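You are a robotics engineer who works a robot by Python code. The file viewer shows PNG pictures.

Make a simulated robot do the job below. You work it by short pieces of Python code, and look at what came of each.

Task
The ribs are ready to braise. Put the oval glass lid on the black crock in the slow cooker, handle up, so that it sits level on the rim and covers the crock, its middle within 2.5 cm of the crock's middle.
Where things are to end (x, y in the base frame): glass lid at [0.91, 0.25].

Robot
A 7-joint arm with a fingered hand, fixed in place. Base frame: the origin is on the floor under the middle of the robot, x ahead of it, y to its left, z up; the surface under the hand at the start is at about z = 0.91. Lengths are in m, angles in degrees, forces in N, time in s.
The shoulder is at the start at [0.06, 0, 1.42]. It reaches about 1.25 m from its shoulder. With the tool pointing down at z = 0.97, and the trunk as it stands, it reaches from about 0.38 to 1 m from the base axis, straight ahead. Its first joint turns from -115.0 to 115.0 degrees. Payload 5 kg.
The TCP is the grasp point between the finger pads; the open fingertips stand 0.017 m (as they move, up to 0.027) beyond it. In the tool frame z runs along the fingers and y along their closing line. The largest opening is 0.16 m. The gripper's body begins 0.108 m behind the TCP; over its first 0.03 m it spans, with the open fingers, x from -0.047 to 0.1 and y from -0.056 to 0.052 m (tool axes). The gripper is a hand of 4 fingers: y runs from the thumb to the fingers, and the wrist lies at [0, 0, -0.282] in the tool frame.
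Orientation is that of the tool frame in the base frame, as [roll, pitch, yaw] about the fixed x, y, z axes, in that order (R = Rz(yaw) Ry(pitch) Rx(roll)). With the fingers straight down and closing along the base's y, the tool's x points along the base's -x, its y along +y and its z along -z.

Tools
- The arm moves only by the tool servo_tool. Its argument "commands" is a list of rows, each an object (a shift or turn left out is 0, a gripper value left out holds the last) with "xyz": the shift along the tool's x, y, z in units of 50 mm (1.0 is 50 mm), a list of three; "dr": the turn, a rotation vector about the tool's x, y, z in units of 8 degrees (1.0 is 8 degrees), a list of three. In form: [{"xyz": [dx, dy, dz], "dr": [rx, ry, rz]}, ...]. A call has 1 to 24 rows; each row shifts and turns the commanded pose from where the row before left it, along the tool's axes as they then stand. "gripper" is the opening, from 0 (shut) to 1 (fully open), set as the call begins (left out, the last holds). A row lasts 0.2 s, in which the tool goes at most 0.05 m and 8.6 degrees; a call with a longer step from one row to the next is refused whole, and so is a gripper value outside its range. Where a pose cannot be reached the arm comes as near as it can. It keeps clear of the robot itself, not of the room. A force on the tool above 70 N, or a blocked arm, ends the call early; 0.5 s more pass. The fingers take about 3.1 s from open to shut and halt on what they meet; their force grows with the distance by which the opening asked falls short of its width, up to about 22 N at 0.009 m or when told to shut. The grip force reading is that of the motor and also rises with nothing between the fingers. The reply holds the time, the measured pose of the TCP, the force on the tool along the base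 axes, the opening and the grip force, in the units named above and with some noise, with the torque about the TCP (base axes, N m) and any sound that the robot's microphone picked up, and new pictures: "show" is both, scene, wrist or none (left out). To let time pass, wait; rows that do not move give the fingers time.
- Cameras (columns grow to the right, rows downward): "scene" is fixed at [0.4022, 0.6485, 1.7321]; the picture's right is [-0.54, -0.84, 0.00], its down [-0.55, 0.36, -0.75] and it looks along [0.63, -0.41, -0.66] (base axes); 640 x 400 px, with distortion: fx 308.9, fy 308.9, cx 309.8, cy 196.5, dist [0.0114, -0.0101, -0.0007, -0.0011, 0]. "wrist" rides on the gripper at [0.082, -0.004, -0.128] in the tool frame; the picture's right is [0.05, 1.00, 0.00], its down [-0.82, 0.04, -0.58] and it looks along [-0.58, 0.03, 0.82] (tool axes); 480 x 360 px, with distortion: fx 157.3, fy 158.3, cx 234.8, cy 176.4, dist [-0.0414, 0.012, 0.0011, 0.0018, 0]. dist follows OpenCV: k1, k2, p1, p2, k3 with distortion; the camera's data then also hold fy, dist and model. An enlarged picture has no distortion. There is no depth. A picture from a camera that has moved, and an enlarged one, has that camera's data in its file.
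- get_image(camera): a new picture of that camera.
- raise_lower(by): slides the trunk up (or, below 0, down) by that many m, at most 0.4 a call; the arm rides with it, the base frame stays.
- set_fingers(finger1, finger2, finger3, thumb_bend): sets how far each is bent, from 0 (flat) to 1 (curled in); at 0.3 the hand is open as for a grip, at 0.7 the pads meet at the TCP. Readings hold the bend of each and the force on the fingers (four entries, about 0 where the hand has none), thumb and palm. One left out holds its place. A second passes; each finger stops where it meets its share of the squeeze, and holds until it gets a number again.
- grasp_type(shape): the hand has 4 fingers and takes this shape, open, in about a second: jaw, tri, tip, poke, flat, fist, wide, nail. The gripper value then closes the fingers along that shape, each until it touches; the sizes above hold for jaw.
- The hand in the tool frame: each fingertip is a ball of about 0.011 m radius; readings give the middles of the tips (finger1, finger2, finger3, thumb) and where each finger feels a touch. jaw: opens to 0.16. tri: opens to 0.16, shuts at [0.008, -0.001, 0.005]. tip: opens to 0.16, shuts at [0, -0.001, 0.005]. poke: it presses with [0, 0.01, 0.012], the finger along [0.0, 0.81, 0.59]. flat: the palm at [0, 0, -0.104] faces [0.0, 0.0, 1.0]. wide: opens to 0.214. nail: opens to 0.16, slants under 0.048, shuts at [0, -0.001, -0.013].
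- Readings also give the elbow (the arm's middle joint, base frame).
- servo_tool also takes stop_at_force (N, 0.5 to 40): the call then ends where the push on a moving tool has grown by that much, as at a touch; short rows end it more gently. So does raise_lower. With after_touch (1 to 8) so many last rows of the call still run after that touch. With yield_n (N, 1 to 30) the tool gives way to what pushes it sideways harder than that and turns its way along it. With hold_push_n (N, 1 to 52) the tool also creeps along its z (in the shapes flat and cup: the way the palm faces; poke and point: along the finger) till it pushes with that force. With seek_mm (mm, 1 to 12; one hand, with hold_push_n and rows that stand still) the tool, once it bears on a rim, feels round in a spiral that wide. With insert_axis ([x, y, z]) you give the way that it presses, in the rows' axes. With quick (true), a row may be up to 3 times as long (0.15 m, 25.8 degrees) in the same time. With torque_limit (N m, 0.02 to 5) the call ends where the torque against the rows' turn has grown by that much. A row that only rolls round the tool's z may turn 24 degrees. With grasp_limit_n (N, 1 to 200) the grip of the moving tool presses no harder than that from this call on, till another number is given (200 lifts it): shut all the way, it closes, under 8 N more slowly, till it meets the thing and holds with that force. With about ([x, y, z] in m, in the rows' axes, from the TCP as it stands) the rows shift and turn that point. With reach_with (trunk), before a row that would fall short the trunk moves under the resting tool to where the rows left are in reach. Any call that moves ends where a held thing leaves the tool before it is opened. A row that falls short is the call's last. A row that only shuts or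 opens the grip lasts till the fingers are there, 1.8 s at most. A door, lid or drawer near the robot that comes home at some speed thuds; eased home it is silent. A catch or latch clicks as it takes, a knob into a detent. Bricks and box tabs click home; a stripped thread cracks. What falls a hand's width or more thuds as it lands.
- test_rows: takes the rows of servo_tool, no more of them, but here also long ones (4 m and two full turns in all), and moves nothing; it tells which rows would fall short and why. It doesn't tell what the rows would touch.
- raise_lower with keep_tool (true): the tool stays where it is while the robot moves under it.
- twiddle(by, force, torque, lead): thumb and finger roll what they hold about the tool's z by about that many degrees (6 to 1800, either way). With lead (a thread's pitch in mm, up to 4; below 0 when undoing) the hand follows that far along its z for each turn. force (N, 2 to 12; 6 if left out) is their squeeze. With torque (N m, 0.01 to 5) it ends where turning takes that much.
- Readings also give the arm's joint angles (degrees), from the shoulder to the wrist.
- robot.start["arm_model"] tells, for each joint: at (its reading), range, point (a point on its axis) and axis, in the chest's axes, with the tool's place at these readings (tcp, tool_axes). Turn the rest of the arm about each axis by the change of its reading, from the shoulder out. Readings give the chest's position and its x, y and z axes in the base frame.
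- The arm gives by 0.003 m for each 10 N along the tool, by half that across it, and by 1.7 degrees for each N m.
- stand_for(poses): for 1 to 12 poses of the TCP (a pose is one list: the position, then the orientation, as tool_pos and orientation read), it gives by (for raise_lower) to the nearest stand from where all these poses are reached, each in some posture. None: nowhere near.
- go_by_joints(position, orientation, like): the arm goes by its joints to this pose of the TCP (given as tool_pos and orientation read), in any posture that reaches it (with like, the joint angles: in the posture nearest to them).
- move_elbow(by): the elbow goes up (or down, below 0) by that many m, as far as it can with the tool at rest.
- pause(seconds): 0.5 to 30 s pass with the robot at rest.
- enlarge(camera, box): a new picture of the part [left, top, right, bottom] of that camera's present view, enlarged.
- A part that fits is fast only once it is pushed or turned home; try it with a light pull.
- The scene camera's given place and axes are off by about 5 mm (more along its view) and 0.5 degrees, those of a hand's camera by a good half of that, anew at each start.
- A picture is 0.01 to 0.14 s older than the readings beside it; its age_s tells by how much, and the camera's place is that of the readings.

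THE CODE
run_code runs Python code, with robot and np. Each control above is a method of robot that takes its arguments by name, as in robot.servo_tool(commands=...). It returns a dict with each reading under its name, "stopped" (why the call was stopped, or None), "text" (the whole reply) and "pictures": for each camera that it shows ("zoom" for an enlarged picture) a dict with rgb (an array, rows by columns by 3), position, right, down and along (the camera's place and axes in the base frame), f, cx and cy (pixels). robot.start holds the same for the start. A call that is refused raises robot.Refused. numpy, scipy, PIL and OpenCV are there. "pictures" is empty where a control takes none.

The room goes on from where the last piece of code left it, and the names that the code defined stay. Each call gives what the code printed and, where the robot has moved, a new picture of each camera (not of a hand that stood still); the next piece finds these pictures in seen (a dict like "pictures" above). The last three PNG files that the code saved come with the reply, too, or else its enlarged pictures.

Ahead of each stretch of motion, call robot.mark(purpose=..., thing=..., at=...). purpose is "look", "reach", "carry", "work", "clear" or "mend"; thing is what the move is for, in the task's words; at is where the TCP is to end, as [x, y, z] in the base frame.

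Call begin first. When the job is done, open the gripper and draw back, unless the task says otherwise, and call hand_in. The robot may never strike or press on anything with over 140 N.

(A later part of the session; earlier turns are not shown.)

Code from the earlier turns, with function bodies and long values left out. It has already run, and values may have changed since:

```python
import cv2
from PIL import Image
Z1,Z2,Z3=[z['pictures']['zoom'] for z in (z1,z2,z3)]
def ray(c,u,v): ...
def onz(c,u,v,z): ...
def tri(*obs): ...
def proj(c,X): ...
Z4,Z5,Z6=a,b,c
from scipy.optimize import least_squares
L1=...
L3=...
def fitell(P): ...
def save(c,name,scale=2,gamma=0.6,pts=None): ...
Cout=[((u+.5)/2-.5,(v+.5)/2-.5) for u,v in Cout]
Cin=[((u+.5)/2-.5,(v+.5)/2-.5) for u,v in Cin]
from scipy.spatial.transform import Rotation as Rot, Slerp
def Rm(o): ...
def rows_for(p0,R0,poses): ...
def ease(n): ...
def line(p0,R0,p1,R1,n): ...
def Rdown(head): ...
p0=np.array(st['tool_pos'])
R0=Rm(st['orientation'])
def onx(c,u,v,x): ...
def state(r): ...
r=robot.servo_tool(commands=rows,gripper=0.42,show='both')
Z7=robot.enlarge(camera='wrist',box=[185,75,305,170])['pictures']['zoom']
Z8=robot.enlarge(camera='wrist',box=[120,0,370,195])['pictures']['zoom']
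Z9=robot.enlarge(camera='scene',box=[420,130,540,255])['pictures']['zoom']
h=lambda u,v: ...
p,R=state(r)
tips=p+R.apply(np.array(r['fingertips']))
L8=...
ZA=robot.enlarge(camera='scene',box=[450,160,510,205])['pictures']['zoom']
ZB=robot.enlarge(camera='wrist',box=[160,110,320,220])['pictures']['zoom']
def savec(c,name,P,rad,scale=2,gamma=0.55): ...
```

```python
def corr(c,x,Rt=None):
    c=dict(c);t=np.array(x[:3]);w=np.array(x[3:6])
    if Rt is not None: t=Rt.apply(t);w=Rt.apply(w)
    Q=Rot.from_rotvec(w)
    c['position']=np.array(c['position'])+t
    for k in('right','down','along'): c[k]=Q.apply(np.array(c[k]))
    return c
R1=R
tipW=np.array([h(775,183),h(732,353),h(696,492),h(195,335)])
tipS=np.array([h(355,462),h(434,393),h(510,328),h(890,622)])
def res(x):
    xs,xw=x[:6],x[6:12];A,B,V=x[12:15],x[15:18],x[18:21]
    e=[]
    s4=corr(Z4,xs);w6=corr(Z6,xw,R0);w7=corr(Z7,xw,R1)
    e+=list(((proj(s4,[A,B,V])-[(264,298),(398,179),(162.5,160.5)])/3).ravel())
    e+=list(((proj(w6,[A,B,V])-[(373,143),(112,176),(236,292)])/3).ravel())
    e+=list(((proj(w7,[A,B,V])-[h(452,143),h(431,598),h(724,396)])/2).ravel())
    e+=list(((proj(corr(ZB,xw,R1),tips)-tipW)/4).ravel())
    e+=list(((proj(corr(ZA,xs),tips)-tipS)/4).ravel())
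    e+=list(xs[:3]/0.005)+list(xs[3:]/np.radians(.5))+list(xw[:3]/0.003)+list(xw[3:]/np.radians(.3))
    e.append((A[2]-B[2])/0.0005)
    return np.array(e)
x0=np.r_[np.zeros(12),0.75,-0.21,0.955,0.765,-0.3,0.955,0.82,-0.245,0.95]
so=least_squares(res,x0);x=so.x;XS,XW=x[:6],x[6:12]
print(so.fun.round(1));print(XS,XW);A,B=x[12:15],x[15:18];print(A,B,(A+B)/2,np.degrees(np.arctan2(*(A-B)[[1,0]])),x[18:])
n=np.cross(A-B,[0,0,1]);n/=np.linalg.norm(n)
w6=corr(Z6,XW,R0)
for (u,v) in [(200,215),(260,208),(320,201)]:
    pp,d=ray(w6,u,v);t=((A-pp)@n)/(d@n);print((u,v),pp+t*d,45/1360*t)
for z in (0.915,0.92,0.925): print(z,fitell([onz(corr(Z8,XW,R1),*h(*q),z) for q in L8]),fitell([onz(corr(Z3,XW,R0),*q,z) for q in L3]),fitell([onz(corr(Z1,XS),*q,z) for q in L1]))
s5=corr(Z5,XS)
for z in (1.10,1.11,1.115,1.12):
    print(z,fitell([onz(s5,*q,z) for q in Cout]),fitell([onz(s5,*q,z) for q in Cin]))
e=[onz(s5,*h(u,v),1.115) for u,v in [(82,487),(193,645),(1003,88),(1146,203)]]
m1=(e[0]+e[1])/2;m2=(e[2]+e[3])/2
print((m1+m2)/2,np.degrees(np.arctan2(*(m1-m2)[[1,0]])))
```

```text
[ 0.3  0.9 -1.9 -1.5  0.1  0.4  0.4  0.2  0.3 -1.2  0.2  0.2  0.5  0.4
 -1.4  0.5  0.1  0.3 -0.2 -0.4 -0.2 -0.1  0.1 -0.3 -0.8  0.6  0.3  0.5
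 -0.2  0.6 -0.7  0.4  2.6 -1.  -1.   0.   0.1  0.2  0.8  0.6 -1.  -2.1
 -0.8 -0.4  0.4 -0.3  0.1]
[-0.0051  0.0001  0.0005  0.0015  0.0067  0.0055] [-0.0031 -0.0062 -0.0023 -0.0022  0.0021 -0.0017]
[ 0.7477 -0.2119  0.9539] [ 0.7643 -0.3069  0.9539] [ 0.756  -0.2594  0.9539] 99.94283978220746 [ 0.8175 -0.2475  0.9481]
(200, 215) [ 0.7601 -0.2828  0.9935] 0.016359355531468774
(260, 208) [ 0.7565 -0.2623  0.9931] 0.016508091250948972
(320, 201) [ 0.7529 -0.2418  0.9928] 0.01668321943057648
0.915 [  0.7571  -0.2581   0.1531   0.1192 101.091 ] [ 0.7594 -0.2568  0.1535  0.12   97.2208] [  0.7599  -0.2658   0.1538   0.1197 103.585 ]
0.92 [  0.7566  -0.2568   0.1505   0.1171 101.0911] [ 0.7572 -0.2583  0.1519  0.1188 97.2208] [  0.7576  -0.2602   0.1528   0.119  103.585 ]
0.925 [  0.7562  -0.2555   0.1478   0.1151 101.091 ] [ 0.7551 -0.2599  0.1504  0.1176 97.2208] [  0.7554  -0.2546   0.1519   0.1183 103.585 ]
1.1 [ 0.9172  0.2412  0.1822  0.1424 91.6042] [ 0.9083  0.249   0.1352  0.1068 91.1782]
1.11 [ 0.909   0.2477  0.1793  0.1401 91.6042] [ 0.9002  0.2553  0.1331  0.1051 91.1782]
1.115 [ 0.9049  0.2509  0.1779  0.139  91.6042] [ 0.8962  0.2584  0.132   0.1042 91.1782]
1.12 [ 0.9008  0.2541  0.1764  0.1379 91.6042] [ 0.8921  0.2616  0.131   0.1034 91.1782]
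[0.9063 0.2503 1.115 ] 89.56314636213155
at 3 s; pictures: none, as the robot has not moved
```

```python
p,R=state(r)
G=np.array([0.7568,-0.2593,0.991])
rows=rows_for(p,R,line(p,R,G,Rdown(100),5))
robot.mark(purpose='reach',thing='glass lid',at=G.tolist())
r=robot.servo_tool(commands=rows,gripper=0.3)
print(r['text'])
if r['stopped'] is None and np.linalg.norm(r['force'])<3:
    r=robot.servo_tool(commands=[{'xyz':[0,0,0],'dr':[0,0,0]}],gripper=0.0,show='both')
    print(r['text'])
    ZC=robot.enlarge(camera='scene',box=[420,160,520,255])['pictures']['zoom']
```

```text
clock: 4.6
tool_pos: [0.7582, -0.2551, 0.9899]
orientation: [179.8, -0.2, 100.0]
force: [4.9, 6.9, -1.7]
wrist_torque: [-0.07, -0.03, 0.07]
gripper_width: 0.051
grasp_force: 0.1
shape: jaw
bend: [0.54, 0.57, 0.58, 0.58]
finger forces: [8.7, 0.0, 0.0, 0.1, 0.0, 0.0]
fingertips: [[0.0299, 0.0422, 0.0079], [0.0002, 0.0358, 0.0058], [-0.03, 0.0353, 0.0058], [0.0005, -0.0361, 0.0038]]
touch: [[0.0264, 0.0345, 0.0066], -, -, -]
joint angles: [13.6, 60.5, -9.8, 86.6, 15.9, 34.3, -41.7]
elbow: [0.5025, -0.1118, 1.6272]
joints allow a turn about the tool's z of: [240.0, -180.0]
trunk travel left (down, up): [-0.775, 0.215]
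chest position: [0.0002, 0.0001, 1.4201]
chest axes: [[1.0, 0.0005, -0.0005], [-0.0005, 1.0, -0.0002], [0.0005, 0.0002, 1.0]]
at 5 s; pictures: scene, wrist
```

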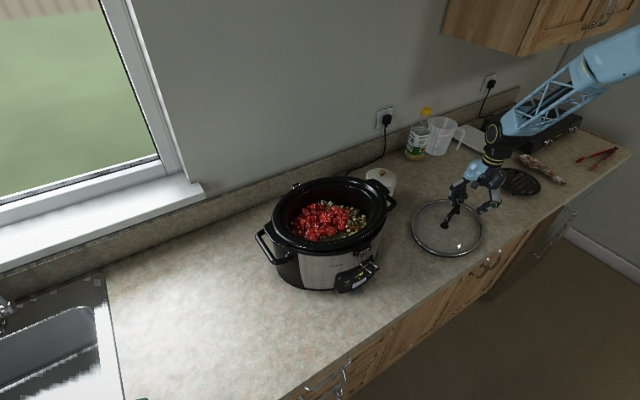

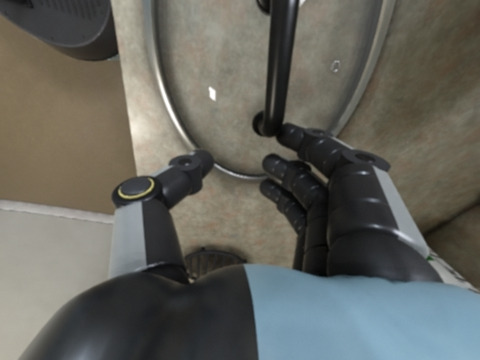

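```python
print(np.array([q['xyz']+q['dr'] for q in rows]))
ZC=robot.enlarge(camera='scene',box=[400,165,510,265])['pictures']['zoom']
ZD=robot.enlarge(camera='wrist',box=[130,0,410,210])['pictures']['zoom']
ZE=robot.enlarge(camera='scene',box=[430,190,480,235])['pictures']['zoom']
save(ZC,'zc.png');save(ZD,'zd.png');save(ZE,'ze.png')
```

```text
[[-0.0026  0.0133  0.2481 -0.0019  0.0076 -0.0095]
 [-0.0042  0.0195  0.3656 -0.0028  0.0112 -0.014 ]
 [-0.0053  0.0214  0.4047 -0.0032  0.0124 -0.0155]
 [-0.0055  0.0191  0.3656 -0.0028  0.0112 -0.014 ]
 [-0.0041  0.0129  0.2481 -0.0019  0.0076 -0.0095]]
at 5 s; pictures: zc.png, zd.png, ze.png
```

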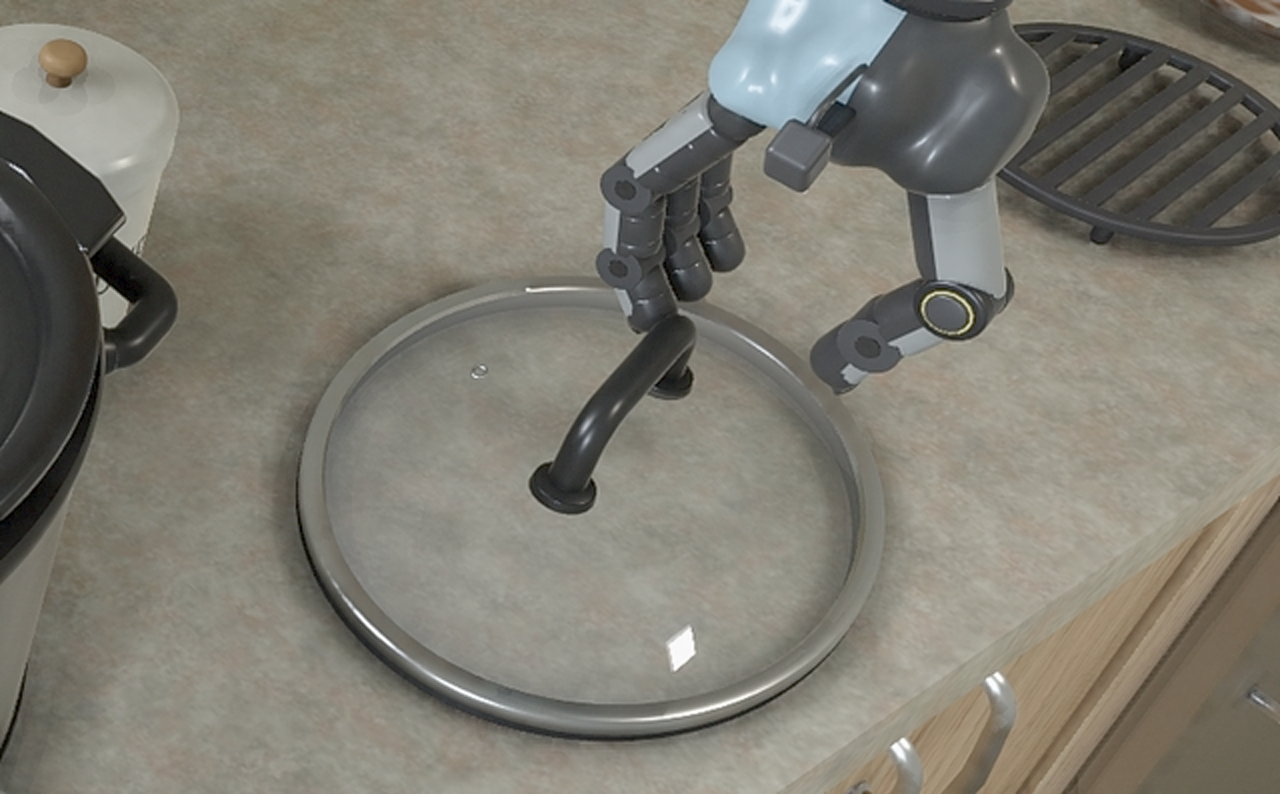

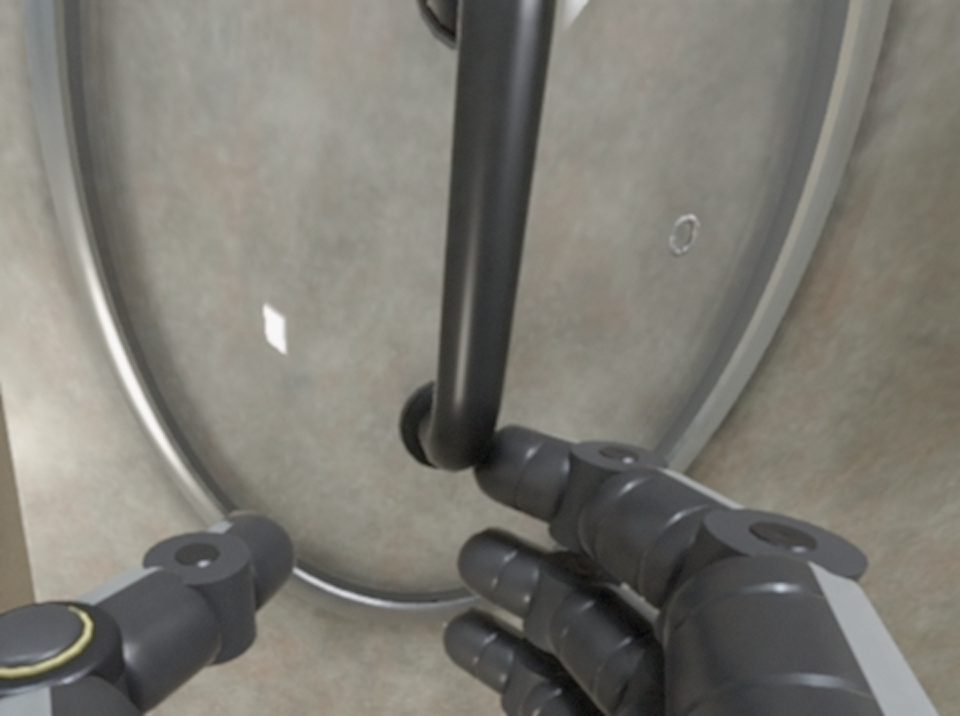

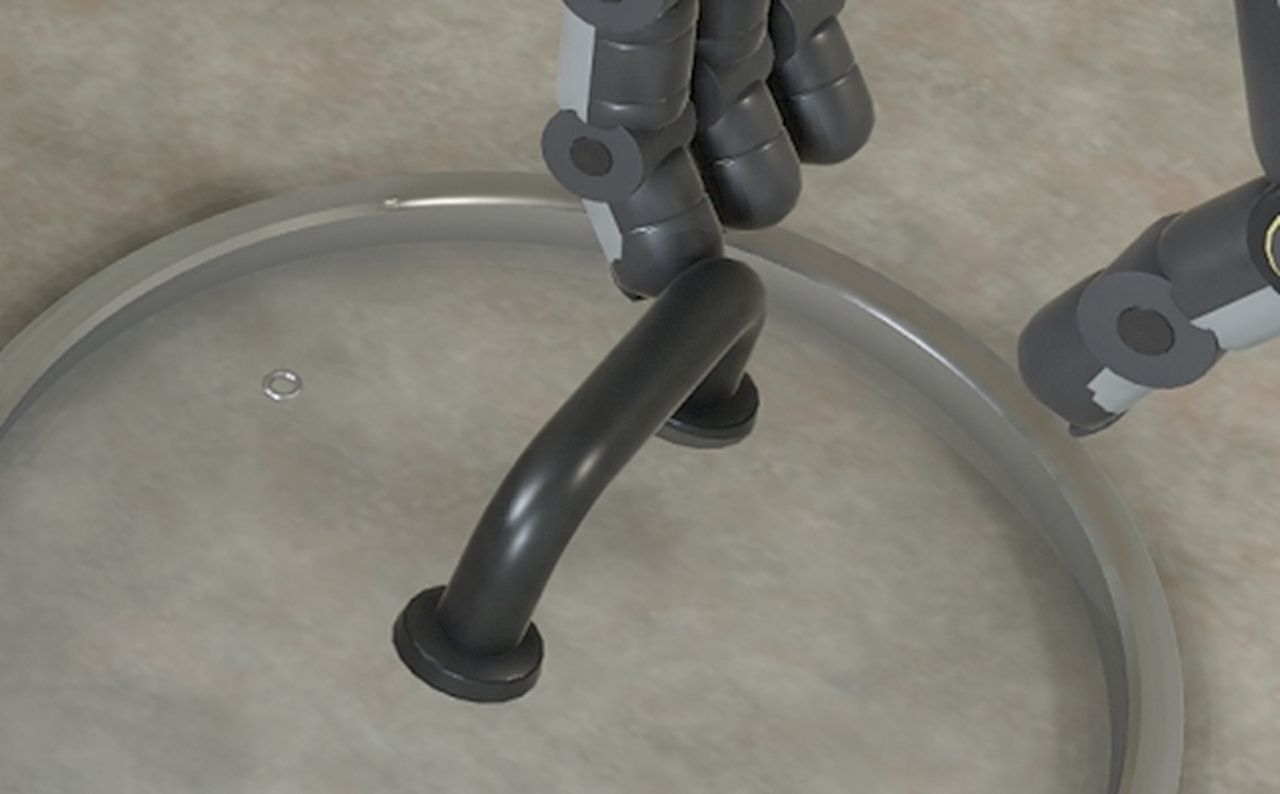

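```python
p,R=state(r)
se=corr(ZE,XS);wd=corr(ZD,XW,R)
s4=corr(Z4,XS)
print('old by scene',onz(s4,264,298,0.9539),onz(s4,398,179,0.9539),onz(s4,162.5,160.5,0.9481))
a=onz(se,*h(468,640),0.9539);b=onz(se,*h(704,406),0.9539);v=onz(se,*h(282,385),0.9481)
print('new by scene',a,b,v,(a+b)/2,np.degrees(np.arctan2(*(a-b)[[1,0]])))
print('wrist vent',onz(wd,*h(685,234),0.9481),'B',onz(wd,*h(439,424),0.9539),tri((wd,*h(685,234)),(se,*h(282,385))))
for z in (0.993,):
    a2=onz(wd,*h(506,20),z);b2=onz(wd,*h(472,350),z);print(a2,b2,np.degrees(np.arctan2(*(a2-b2)[[1,0]])),np.linalg.norm(onz(wd,*h(449,200),z)-onz(wd,*h(527,200),z)))
print(p+R.apply(np.array(r['fingertips'])))
print(R.inv().apply((a+b)/2-p))
```

```text
old by scene [ 0.7488 -0.2128  0.9539] [ 0.7617 -0.3065  0.9539] [ 0.818  -0.248   0.9481]
new by scene [ 0.7541 -0.1316  0.9539] [ 0.7713 -0.2245  0.9539] [ 0.8245 -0.163   0.9481] [ 0.7627 -0.1781  0.9539] 100.47903632087527
wrist vent [ 0.822  -0.1629  0.9481] B [ 0.7714 -0.2242  0.9539] (array([ 0.8234, -0.1627,  0.9479]), [0.0011226557826655968, 0.001122655782665818])
[ 0.7541 -0.1489  0.993 ] [ 0.7655 -0.1975  0.993 ] 103.21074993752617 0.015036212183081125
[[ 0.7946 -0.2183  0.9823]
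 [ 0.7934 -0.2487  0.9842]
 [ 0.7982 -0.2785  0.9841]
 [ 0.7226 -0.2609  0.986 ]]
[0.075  0.0177 0.0363]
at 5 s; pictures: none, as the robot has not moved
```

```python
tips2=p+R.apply(np.array(r['fingertips']))
M=np.array([0.762,-0.1778,0.993]);u=np.array([np.cos(np.radians(102.5)),np.sin(np.radians(102.5)),0])
bar=[M+u*s for s in (-0.028,0,0.028)]+[M+u*s-[0,0,0.006] for s in (-0.042,0.042)]+[M+u*s-[0,0,0.025] for s in (-0.048,0.048)]
savec(se,'ze.png',list(tips2),0.011);savec(wd,'zd.png',bar+list(tips2),0.008)
savec(se,'zf.png',bar,0.008)
print(R.inv().apply(np.array(bar)-p))
```

```text
[[ 0.0475  0.0184 -0.0029]
 [ 0.0755  0.0172 -0.0028]
 [ 0.1034  0.016  -0.0027]
 [ 0.0335  0.019   0.0031]
 [ 0.1174  0.0153  0.0034]
 [ 0.0274  0.0192  0.0221]
 [ 0.1233  0.015   0.0224]]
at 5 s; pictures: ze.png, zd.png, zf.png
```

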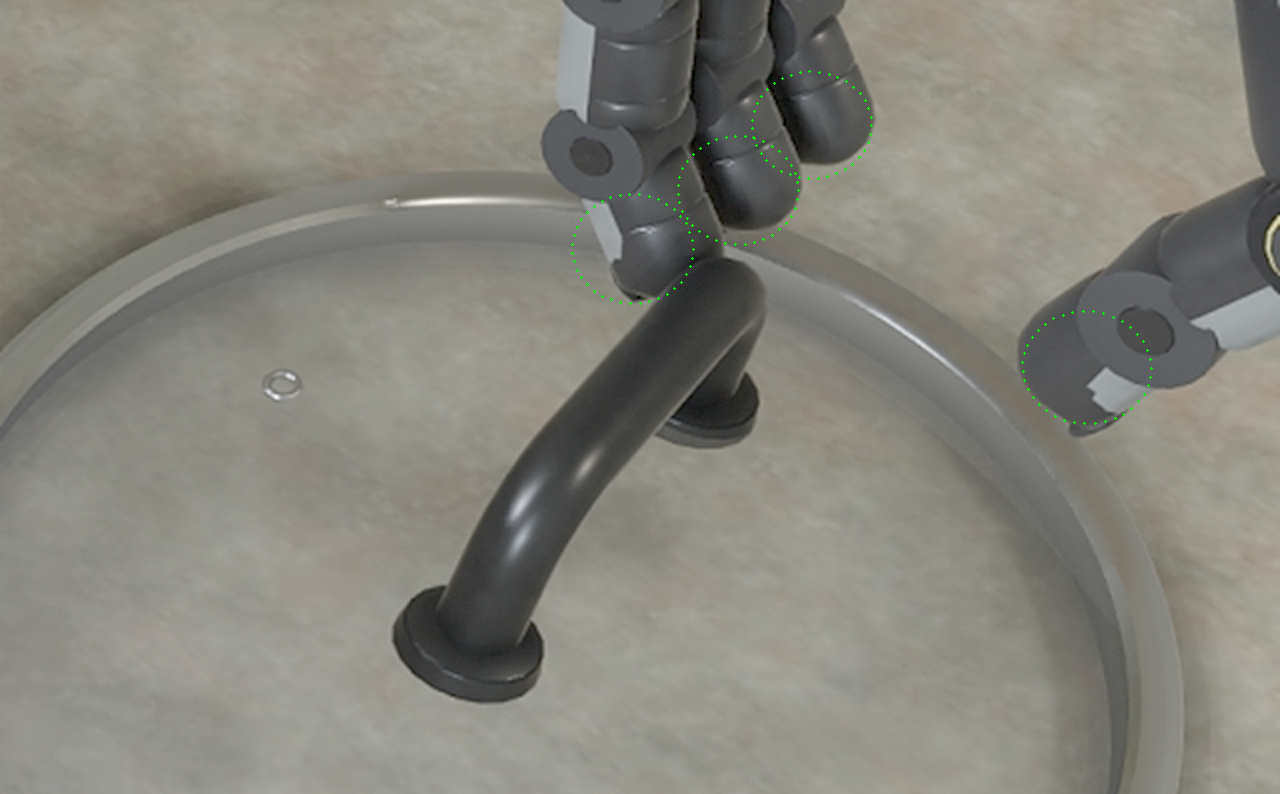

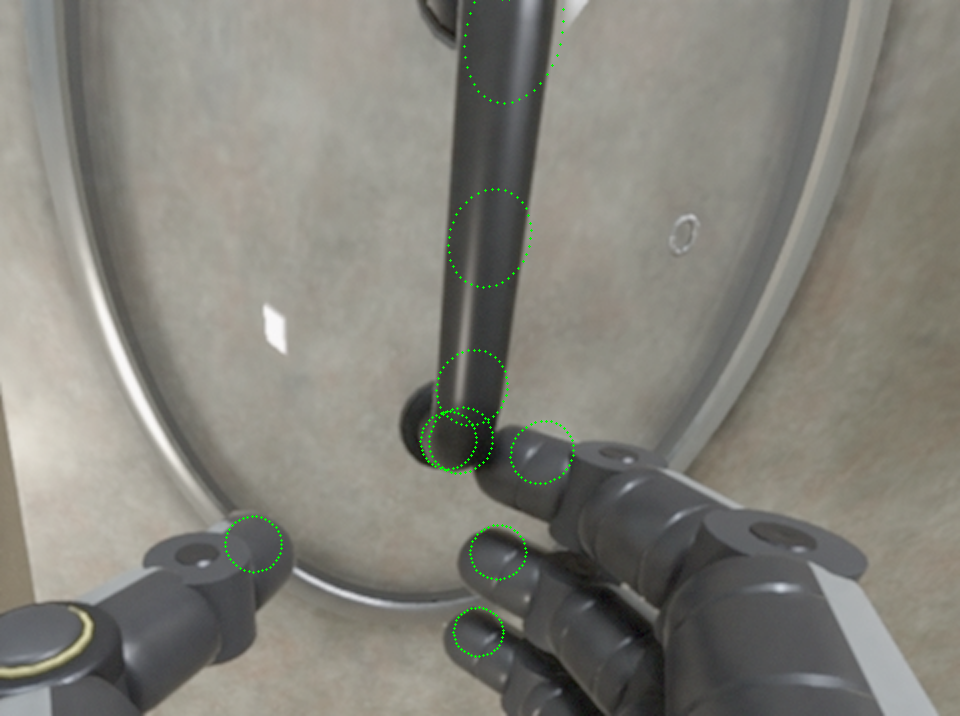

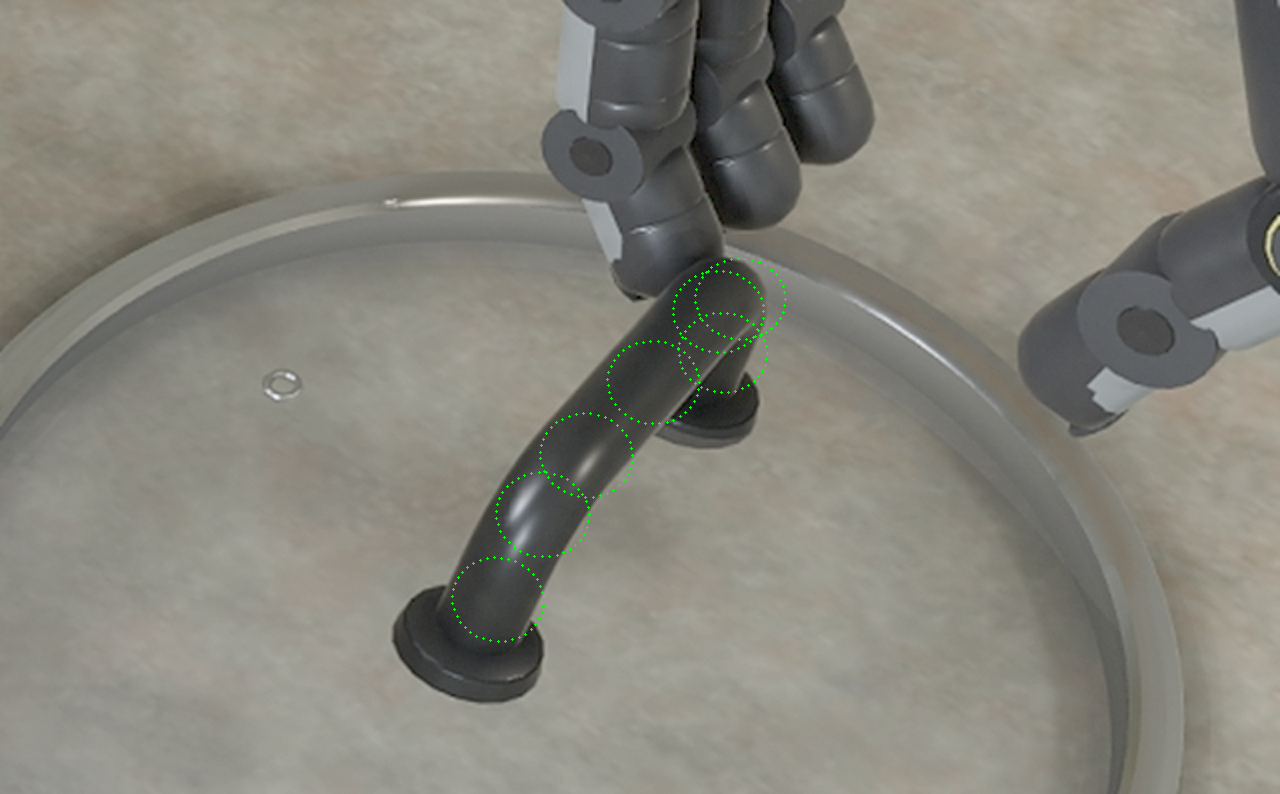

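```python
g=robot.get_image(camera='wrist');print(g['text']);print(g.keys());print({k:v for k,v in g['pictures']['wrist'].items() if k!='rgb'});print({k:v for k,v in ZD.items() if k!='rgb'})
print({k:v for k,v in seen['wrist'].items() if k!='rgb'})
ZE2=robot.enlarge(camera='scene',box=[430,190,480,235])['pictures']['zoom']
d=np.abs(cv2.GaussianBlur(ZE2['rgb'],(5,5),0).astype(int)-cv2.GaussianBlur(ZE['rgb'],(5,5),0).astype(int)).max(2);print(d.max(),(d>20).sum())
```

```text
taken
dict_keys(['stopped', 'text', 'taken', 'pictures'])
{'position': array([ 0.7427, -0.1793,  1.1172]), 'right': array([0.9755, 0.2201, 0.002 ]), 'down': array([ 0.1788, -0.7973,  0.5765]), 'along': array([ 0.1285, -0.562 , -0.817 ]), 'f': 157.3, 'cx': 234.8, 'cy': 176.4, 'fy': 158.3, 'dist': array([-0.0414,  0.012 ,  0.0011,  0.0018,  0.    ]), 'model': 'radial', 'age_s': 0.027}
{'position': array([ 0.7427, -0.1793,  1.1172]), 'right': array([0.9755, 0.2201, 0.002 ]), 'down': array([ 0.1788, -0.7973,  0.5765]), 'along': array([ 0.1285, -0.562 , -0.817 ]), 'f': 259.5, 'cx': 181.5, 'cy': 301.9, 'age_s': 0.027}
{'position': array([ 0.7421, -0.1778,  1.1177]), 'right': array([0.9752, 0.2214, 0.0044]), 'down': array([ 0.1784, -0.7972,  0.5768]), 'along': array([ 0.1312, -0.5616, -0.817 ]), 'f': 157.3, 'cx': 234.8, 'cy': 176.4, 'fy': 158.3, 'dist': array([-0.0414,  0.012 ,  0.0011,  0.0018,  0.    ]), 'model': 'radial', 'age_s': 0.027}
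3 0
at 5 s; pictures: 025_zoom.png
```

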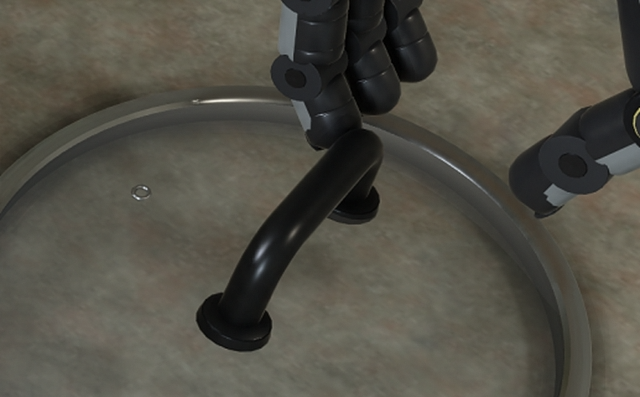

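```python
c0=robot.start['pictures']['wrist']
Cm=lambda c:np.stack([c['right'],c['down'],c['along']],1)
off=R0.inv().apply(c0['position']-p0);Rc=R0.inv()*Rot.from_matrix(Cm(c0))
def toolfromcam(c):
    Rt=Rot.from_matrix(Cm(c))*Rc.inv();return c['position']-Rt.apply(off),Rt
p,R=toolfromcam(g['pictures']['wrist']);print(p,R.as_euler('xyz',degrees=True))
G=np.array([0.7622,-0.1777,0.991]);RG=Rdown(102.5)
uu=np.array([np.cos(np.radians(102.5)),np.sin(np.radians(102.5)),0]);vv=np.array([uu[1],-uu[0],0])
s0=(p-G)@uu;t0=(p-G)@vv;print(s0,t0)
sl=Slerp([0,1],Rot.concatenate([R,RG]))
poses=[(G+uu*s0*a+vv*t0*b,sl(c)) for a,b,c in [(0.98,0.6,0.15),(0.85,0.25,0.35),(0.6,0.05,0.6),(0.32,0,0.8),(0.1,0,0.95),(0,0,1)]]
robot.mark(purpose='mend',thing='glass lid',at=G.tolist())
r=robot.servo_tool(commands=rows_for(p,R,poses),gripper=0.32,show='both')
print(r['text'])
```

```text
[ 0.7601 -0.2559  0.9905] [179.8638  -0.0516  99.8344]
-0.07593230833502035 -0.01895871466657596
clock: 7.1
tool_pos: [0.7589, -0.1788, 0.9915]
orientation: [-179.9, -0.2, 102.6]
force: [0.3, 0.4, -0.3]
wrist_torque: [0.04, -0.02, -0.02]
gripper_width: 0.0516
grasp_force: 0.0
shape: jaw
bend: [0.57, 0.57, 0.57, 0.57]
finger forces: [0.0, 0.0, 0.0, 0.0, 0.1, 0.0]
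fingertips: [[0.0294, 0.035, 0.0058], [0.0002, 0.0358, 0.0058], [-0.0302, 0.0362, 0.0063], [-0.0001, -0.0381, 0.0038]]
joint angles: [7.6, 58.8, -9.9, 90.6, 16.3, 32.2, -39.3]
elbow: [0.5042, -0.0674, 1.6425]
joints allow a turn about the tool's z of: [240.0, -190.0]
trunk travel left (down, up): [-0.775, 0.215]
chest position: [-0.0013, -0.0002, 1.42]
chest axes: [[1.0, -0.0001, -0.0001], [0.0001, 1.0, -0.0001], [0.0001, 0.0001, 1.0]]
at 7 s; pictures: scene, wrist
```

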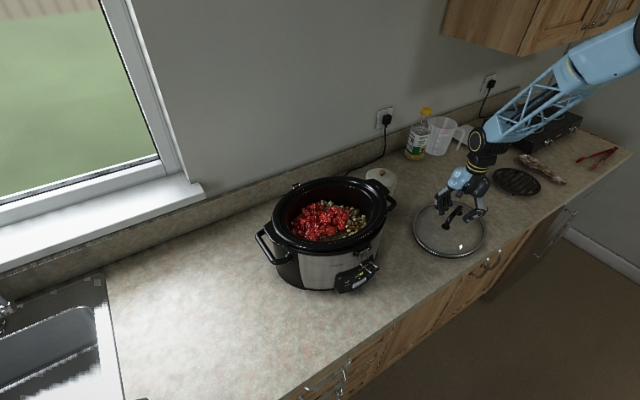

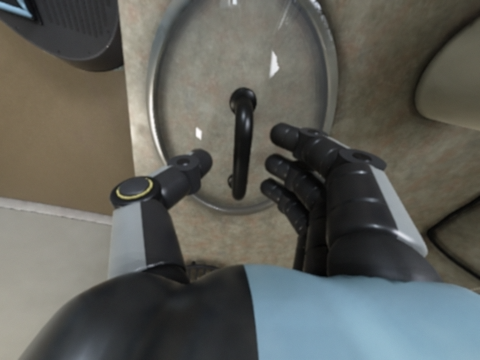

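```python
p,R=state(r)
ZF=robot.enlarge(camera='scene',box=[430,190,490,240])['pictures']['zoom']
ZG=robot.enlarge(camera='wrist',box=[160,75,330,215])['pictures']['zoom']
sf=corr(ZF,XS);wg=corr(ZG,XW,R)
feet=[M+uu*0.048-[0,0,0.039],M-uu*0.048-[0,0,0.039]]
savec(sf,'zf.png',bar+feet,0.008);savec(wg,'zg.png',bar+feet,0.008)
```

```text
at 7 s; pictures: zf.png, zg.png
```

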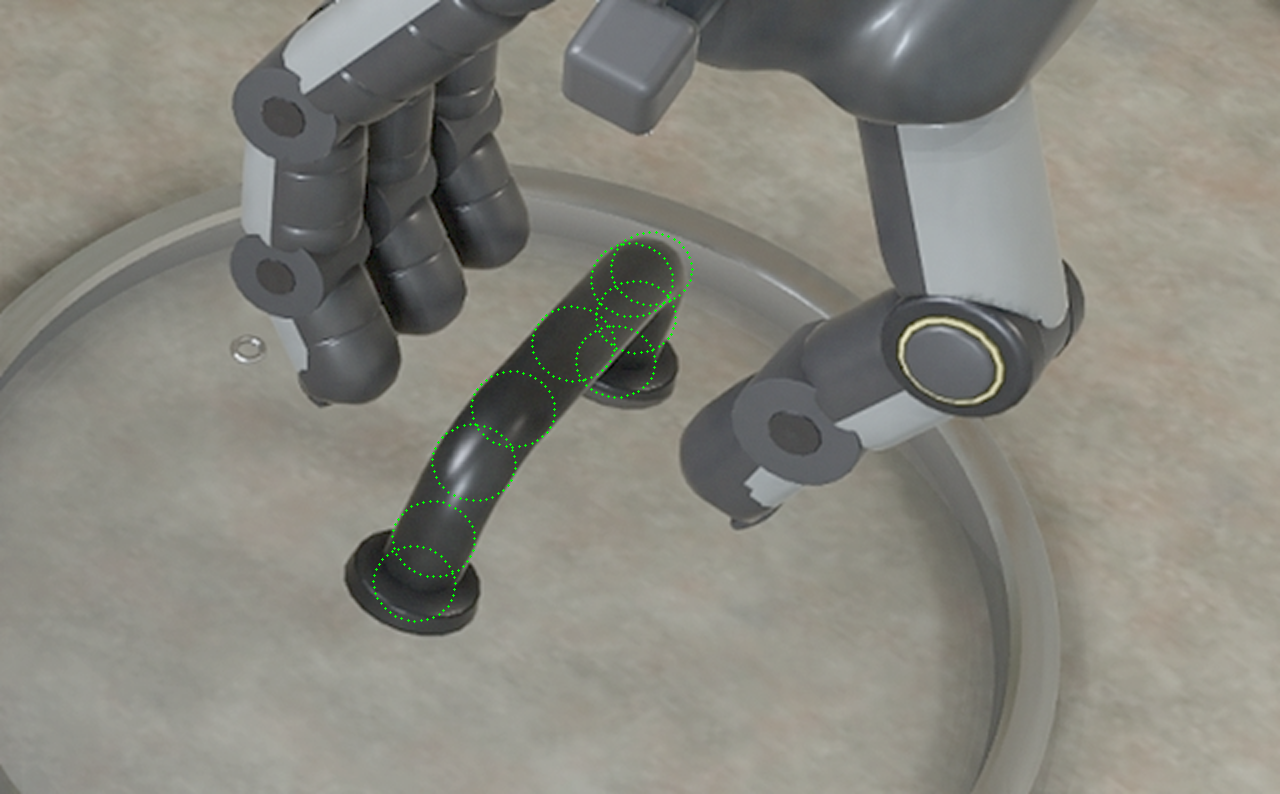

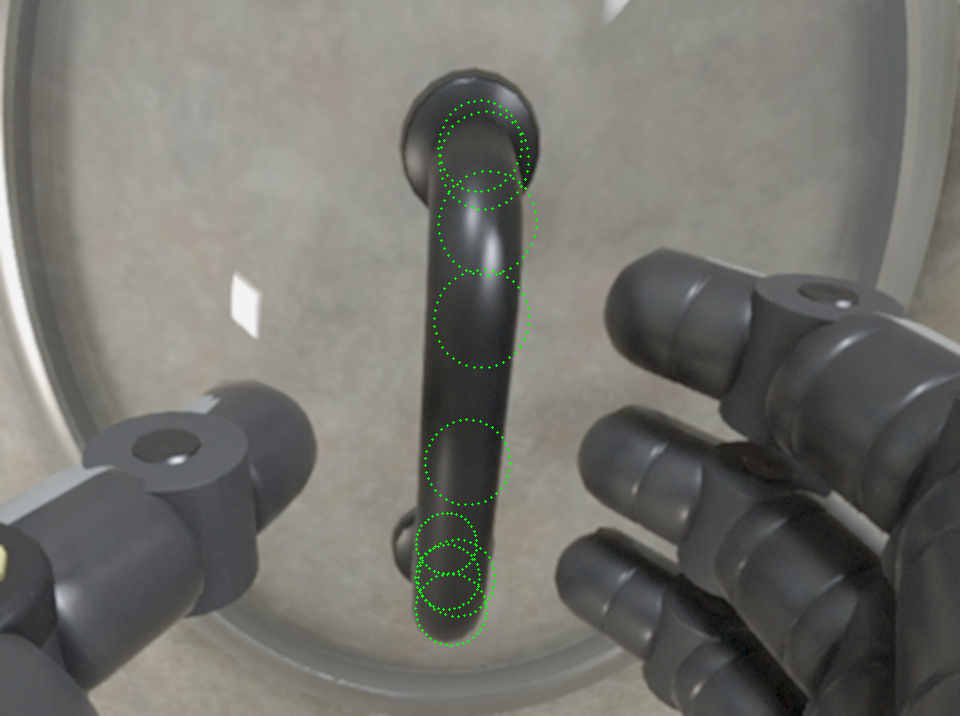

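```python
robot.mark(purpose='reach',thing='glass lid',at=[0.7617,-0.1777,0.991])
z0={'xyz':[0,0,0],'dr':[0,0,0]}
r=robot.servo_tool(commands=[{'xyz':[0.001/0.05,0.003/0.05,0.0005/0.05],'dr':[0,0,0]}]+[z0]*6,gripper=0.0,show='both')
print(r['text'])
ZF=robot.enlarge(camera='scene',box=[405,175,505,265])['pictures']['zoom']
```

```text
clock: 8.9
tool_pos: [0.7621, -0.1791, 0.9914]
orientation: [-179.9, -0.2, 102.6]
force: [1.1, 1.1, 0.8]
mean force: [0.24, 0.17, -0.15]
wrist_torque: [0.03, 0.04, 0.0]
gripper_width: 0.0173
grasp_force: 0.0
shape: jaw
bend: [0.66, 0.66, 0.67, 0.65]
finger forces: [0.0, 0.0, 1.3, 0.0, 0.1, 0.0]
fingertips: [[0.0305, 0.0183, 0.0059], [-0.0003, 0.0181, 0.006], [-0.0293, 0.0156, 0.0068], [-0.0007, -0.0208, 0.0044]]
touch: [-, -, [-0.0319, 0.007, 0.0042], -]
joint angles: [7.5, 58.9, -9.9, 90.2, 16.3, 32.5, -39.2]
elbow: [0.504, -0.071, 1.64]
joints allow a turn about the tool's z of: [240.0, -190.0]
trunk travel left (down, up): [-0.775, 0.215]
chest position: [-0.0011, -0.0003, 1.42]
chest axes: [[1.0, 0.0, -0.0002], [0.0, 1.0, 0.0], [0.0002, 0.0, 1.0]]
at 9 s; pictures: scene, wrist, 031_zoom.png
```

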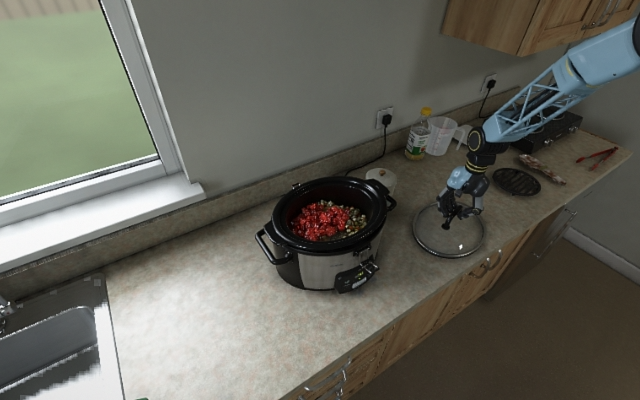

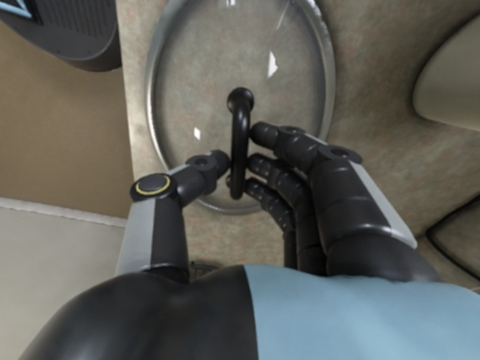

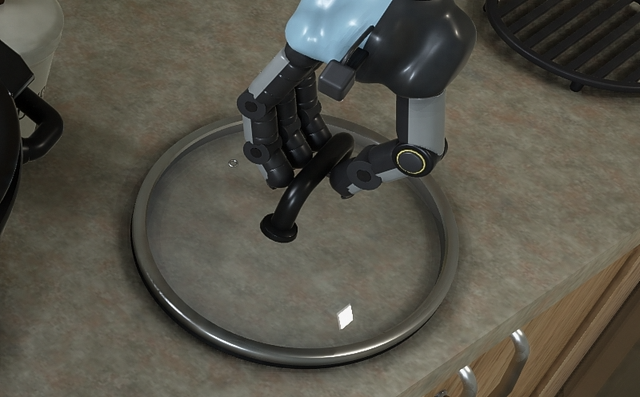

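```python
r=robot.servo_tool(commands=[z0]*2,gripper=0.0,show='both')
print(r['text'])
ZF=robot.enlarge(camera='scene',box=[430,190,490,240])['pictures']['zoom']
ZG=robot.enlarge(camera='wrist',box=[160,75,330,215])['pictures']['zoom']
```

```text
clock: 10.3
tool_pos: [0.7609, -0.1784, 0.9912]
orientation: [-179.9, -0.3, 102.6]
force: [0.0, 0.1, -1.2]
mean force: [-0.03, 0.3, -0.18]
wrist_torque: [0.03, -0.04, 0.02]
gripper_width: 0.0108
grasp_force: 21.9
shape: jaw
bend: [0.68, 0.68, 0.68, 0.67]
finger forces: [6.3, 6.6, 6.3, 0.0, 20.3, 0.0]
fingertips: [[0.029, 0.0156, 0.0069], [-0.0006, 0.014, 0.0061], [-0.0301, 0.0151, 0.0053], [-0.0004, -0.0168, 0.0032]]
touch: [[0.0312, 0.0075, 0.0027], [-0.0007, 0.0066, 0.003], [-0.0319, 0.0077, 0.0036], [-0.0001, -0.0078, 0.0007]]
joint angles: [7.6, 59.0, -9.9, 90.3, 16.4, 32.3, -39.3]
elbow: [0.5071, -0.068, 1.6433]
joints allow a turn about the tool's z of: [240.0, -190.0]
trunk travel left (down, up): [-0.775, 0.215]
chest position: [-0.001, -0.0004, 1.42]
chest axes: [[1.0, 0.0, -0.0003], [0.0, 1.0, 0.0], [0.0003, 0.0, 1.0]]
at 10 s; pictures: scene, wrist, 034_zoom.png, 035_zoom.png
```

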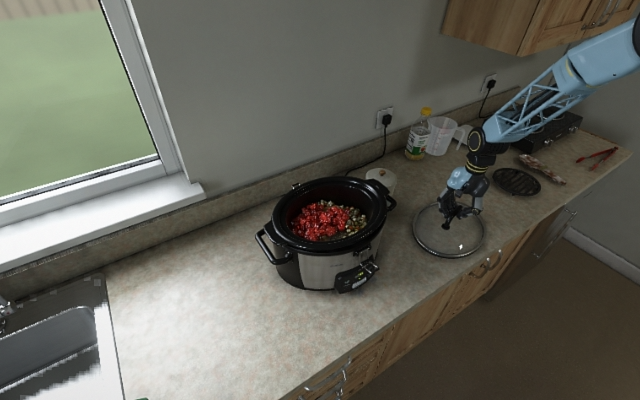

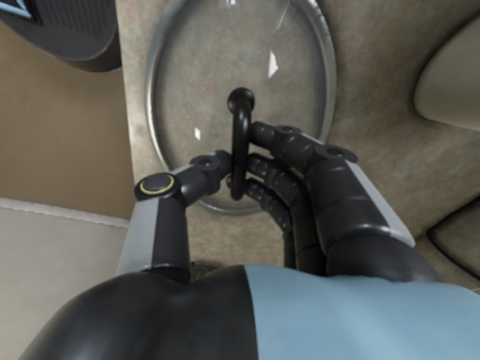

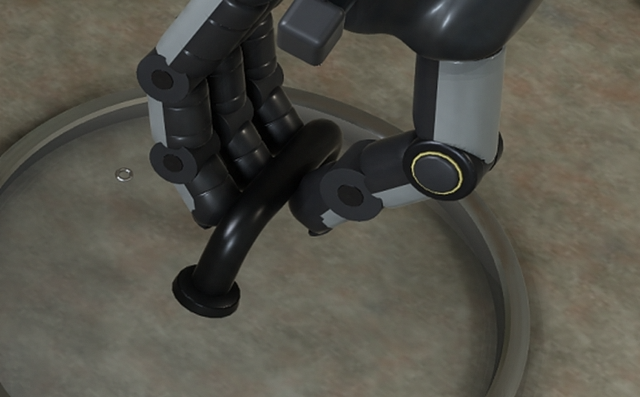

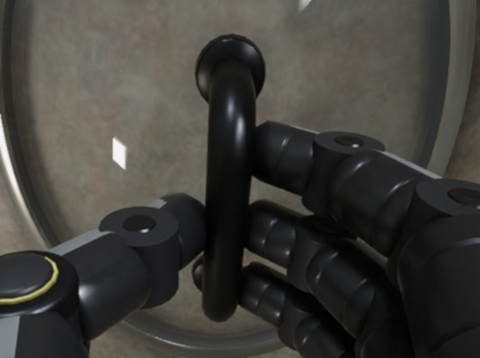

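```python
p,R=state(r);PG,RGm=p.copy(),R
WG=r['pictures']['wrist'];ZGg=ZG
robot.mark(purpose='carry',thing='glass lid',at=[0.91,0.25,1.19])
poses=[(p+[0,0,dz],R) for dz in (0.005,0.014,0.028,0.047,0.068,0.086,0.096)]
r=robot.servo_tool(commands=rows_for(p,R,poses),show='both')
print(r['text'])
ZG=robot.enlarge(camera='wrist',box=[160,75,330,215])['pictures']['zoom']
ZF=robot.enlarge(camera='scene',box=[405,150,515,250])['pictures']['zoom']
```

```text
clock: 12.9
tool_pos: [0.7607, -0.1799, 1.0885]
orientation: [-179.9, -0.3, 102.6]
force: [0.7, -0.1, -8.8]
wrist_torque: [0.02, 0.02, 0.01]
gripper_width: 0.0108
grasp_force: 22.2
shape: jaw
bend: [0.68, 0.68, 0.68, 0.67]
finger forces: [6.5, 6.8, 6.3, 0.0, 19.1, 0.0]
fingertips: [[0.029, 0.0156, 0.0069], [-0.0002, 0.0152, 0.0061], [-0.0301, 0.0151, 0.0053], [-0.0004, -0.0168, 0.0032]]
touch: [[0.0309, 0.0071, 0.0027], [0.0006, 0.0064, 0.0037], [-0.0319, 0.0086, 0.0027], [0.0007, -0.008, 0.0007]]
joint angles: [6.7, 50.4, -11.3, 92.7, 14.3, 38.6, -37.8]
elbow: [0.468, -0.0569, 1.7084]
joints allow a turn about the tool's z of: [240.0, -190.0]
trunk travel left (down, up): [-0.775, 0.215]
chest position: [0.0009, 0.0009, 1.42]
chest axes: [[1.0, 0.0, -0.0005], [0.0, 1.0, 0.0001], [0.0005, -0.0001, 1.0]]
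at 13 s; pictures: scene, wrist, 038_zoom.png, 039_zoom.png
```

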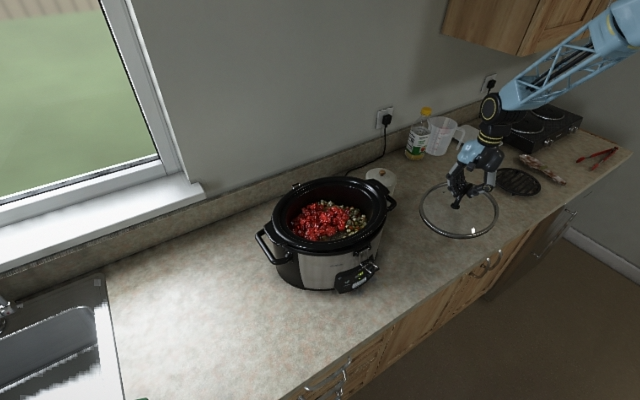

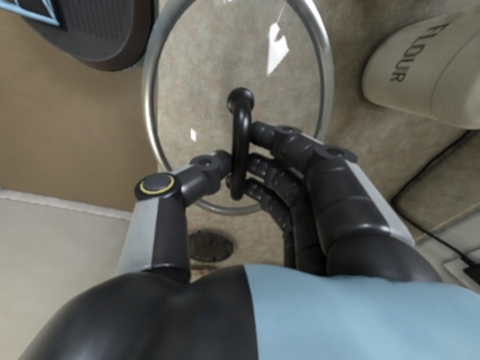

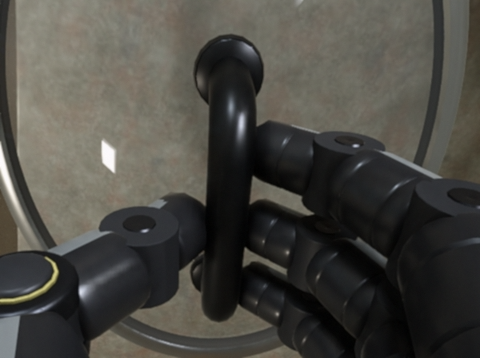

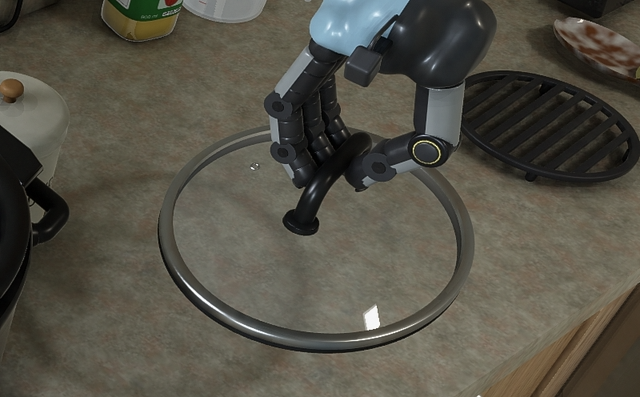

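```python
Z5b=robot.enlarge(camera='scene',box=[265,168,395,262])['pictures']['zoom']
d=np.abs(cv2.GaussianBlur(Z5b['rgb'],(7,7),0).astype(int)-cv2.GaussianBlur(Z5['rgb'],(7,7),0).astype(int)).max(2);print(d.max(),(d>25).sum())
p,R=state(r)
T=np.array([0.909,0.249,1.24]);RT=Rdown(89.7)
P=[p,p+[0,0,0.25],np.array([0.85,0.0,1.29]),np.array([0.909,0.249,1.29]),T]
from math import comb
s=np.linspace(0,1,400)
C=sum(comb(4,i)*(s**i*(1-s)**(4-i))[:,None]*P[i] for i in range(5))
L=np.r_[0,np.cumsum(np.linalg.norm(np.diff(C,axis=0),axis=1))]
N=22;t=np.arange(1,N+1)/N;e=0.25*t+0.75*(3*t**2-2*t**3)
sl=Slerp([0,1],Rot.concatenate([R,RT]))
poses=[(np.array([np.interp(x*L[-1],L,C[:,k]) for k in range(3)]),sl(min(1,x))) for x in e]
for q,_ in poses: print(q,'lid bottom',round(q[2]-0.082,3),'lead edge y',round(q[1]+0.152,3))
rows=rows_for(p,R,poses);print(max(np.linalg.norm(q['xyz']) for q in rows))
print(robot.test_rows(commands=rows)['text'])
```

```text
92 3016
[ 0.7607 -0.1798  1.0978] lid bottom 1.016 lead edge y -0.028
[ 0.761  -0.1792  1.1121] lid bottom 1.03 lead edge y -0.027
[ 0.7618 -0.1777  1.1308] lid bottom 1.049 lead edge y -0.026
[ 0.7634 -0.1742  1.1532] lid bottom 1.071 lead edge y -0.022
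[ 0.7665 -0.1676  1.1783] lid bottom 1.096 lead edge y -0.016
[ 0.7717 -0.1562  1.2046] lid bottom 1.123 lead edge y -0.004
[ 0.7794 -0.1385  1.2297] lid bottom 1.148 lead edge y 0.014
[ 0.7895 -0.1144  1.2507] lid bottom 1.169 lead edge y 0.038
[ 0.8012 -0.0852  1.2663] lid bottom 1.184 lead edge y 0.067
[ 0.8136 -0.0529  1.2767] lid bottom 1.195 lead edge y 0.099
[ 0.8261 -0.0191  1.283 ] lid bottom 1.201 lead edge y 0.133
[0.8383 0.0153 1.2861] lid bottom 1.204 lead edge y 0.167
[0.85   0.0495 1.2869] lid bottom 1.205 lead edge y 0.201
[0.861  0.0829 1.286 ] lid bottom 1.204 lead edge y 0.235
[0.8711 0.1149 1.2837] lid bottom 1.202 lead edge y 0.267
[0.8803 0.145  1.2803] lid bottom 1.198 lead edge y 0.297
[0.8884 0.1727 1.276 ] lid bottom 1.194 lead edge y 0.325
[0.8954 0.1974 1.2709] lid bottom 1.189 lead edge y 0.349
[0.9012 0.2185 1.2647] lid bottom 1.183 lead edge y 0.37
[0.9056 0.2352 1.2574] lid bottom 1.175 lead edge y 0.387
[0.9083 0.246  1.2486] lid bottom 1.167 lead edge y 0.398
[0.909 0.249 1.24 ] lid bottom 1.158 lead edge y 0.401
0.732476783758829
every row is in reach
fingertips at the last pose, as now bent (base frame): [[0.924, 0.28, 1.234], [0.924, 0.25, 1.234], [0.924, 0.22, 1.234], [0.892, 0.25, 1.237]]
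at 13 s; pictures: scene, wrist, 041_zoom.png
```

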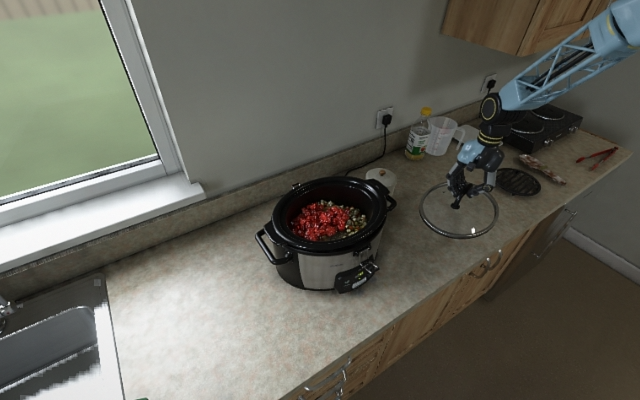

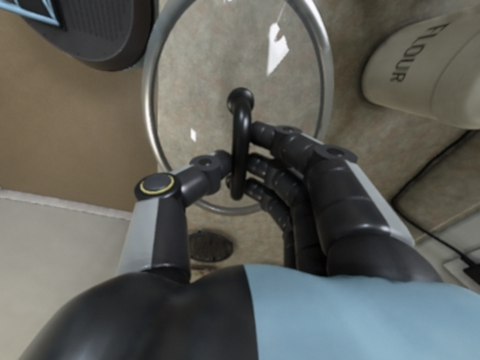

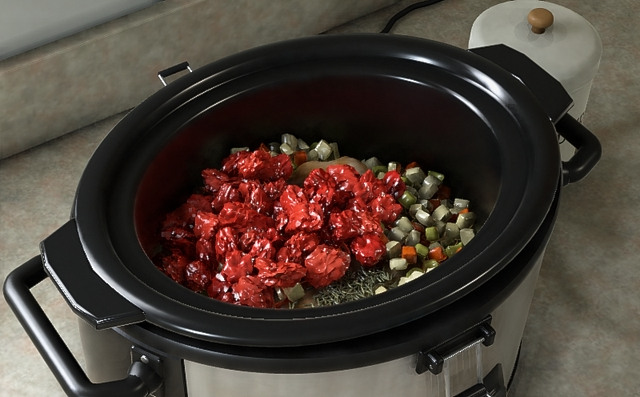

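```python
robot.mark(purpose='carry',thing='glass lid',at=[0.909,0.249,1.19])
r=robot.servo_tool(commands=rows,show='both')
print(r['text'])
ZH=robot.enlarge(camera='wrist',box=[90,0,390,260])['pictures']['zoom']
ZI=robot.enlarge(camera='scene',box=[255,130,405,265])['pictures']['zoom']
save(ZH,'zh.png');save(ZI,'zi.png')
```

```text
clock: 18.3
tool_pos: [0.9104, 0.2496, 1.2397]
orientation: [179.8, 0.2, 89.5]
force: [0.4, -0.5, -8.4]
wrist_torque: [0.01, -0.01, -0.02]
gripper_width: 0.0103
grasp_force: 22.0
shape: jaw
bend: [0.68, 0.68, 0.68, 0.67]
finger forces: [6.9, 6.7, 6.5, 0.1, 18.8, 0.0]
fingertips: [[0.0298, 0.0139, 0.0063], [-0.0006, 0.0141, 0.0061], [-0.0301, 0.0151, 0.0053], [-0.0004, -0.0168, 0.0032]]
touch: [[0.0308, 0.0069, 0.0026], [0.0003, 0.0073, 0.0031], [-0.0318, 0.0075, 0.0035], [0.0006, -0.0082, 0.0008]]
joint angles: [-23.8, 57.8, -16.6, 55.3, 14.8, 68.5, 9.6]
elbow: [0.4738, 0.1678, 1.6508]
joints allow a turn about the tool's z of: [180.0, -200.0]
trunk travel left (down, up): [-0.775, 0.215]
chest position: [0.0006, 0.0009, 1.4185]
chest axes: [[1.0, 0.0, -0.0007], [0.0, 1.0, -0.0004], [0.0007, 0.0004, 1.0]]
at 18 s; pictures: scene, wrist, zh.png, zi.png
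```

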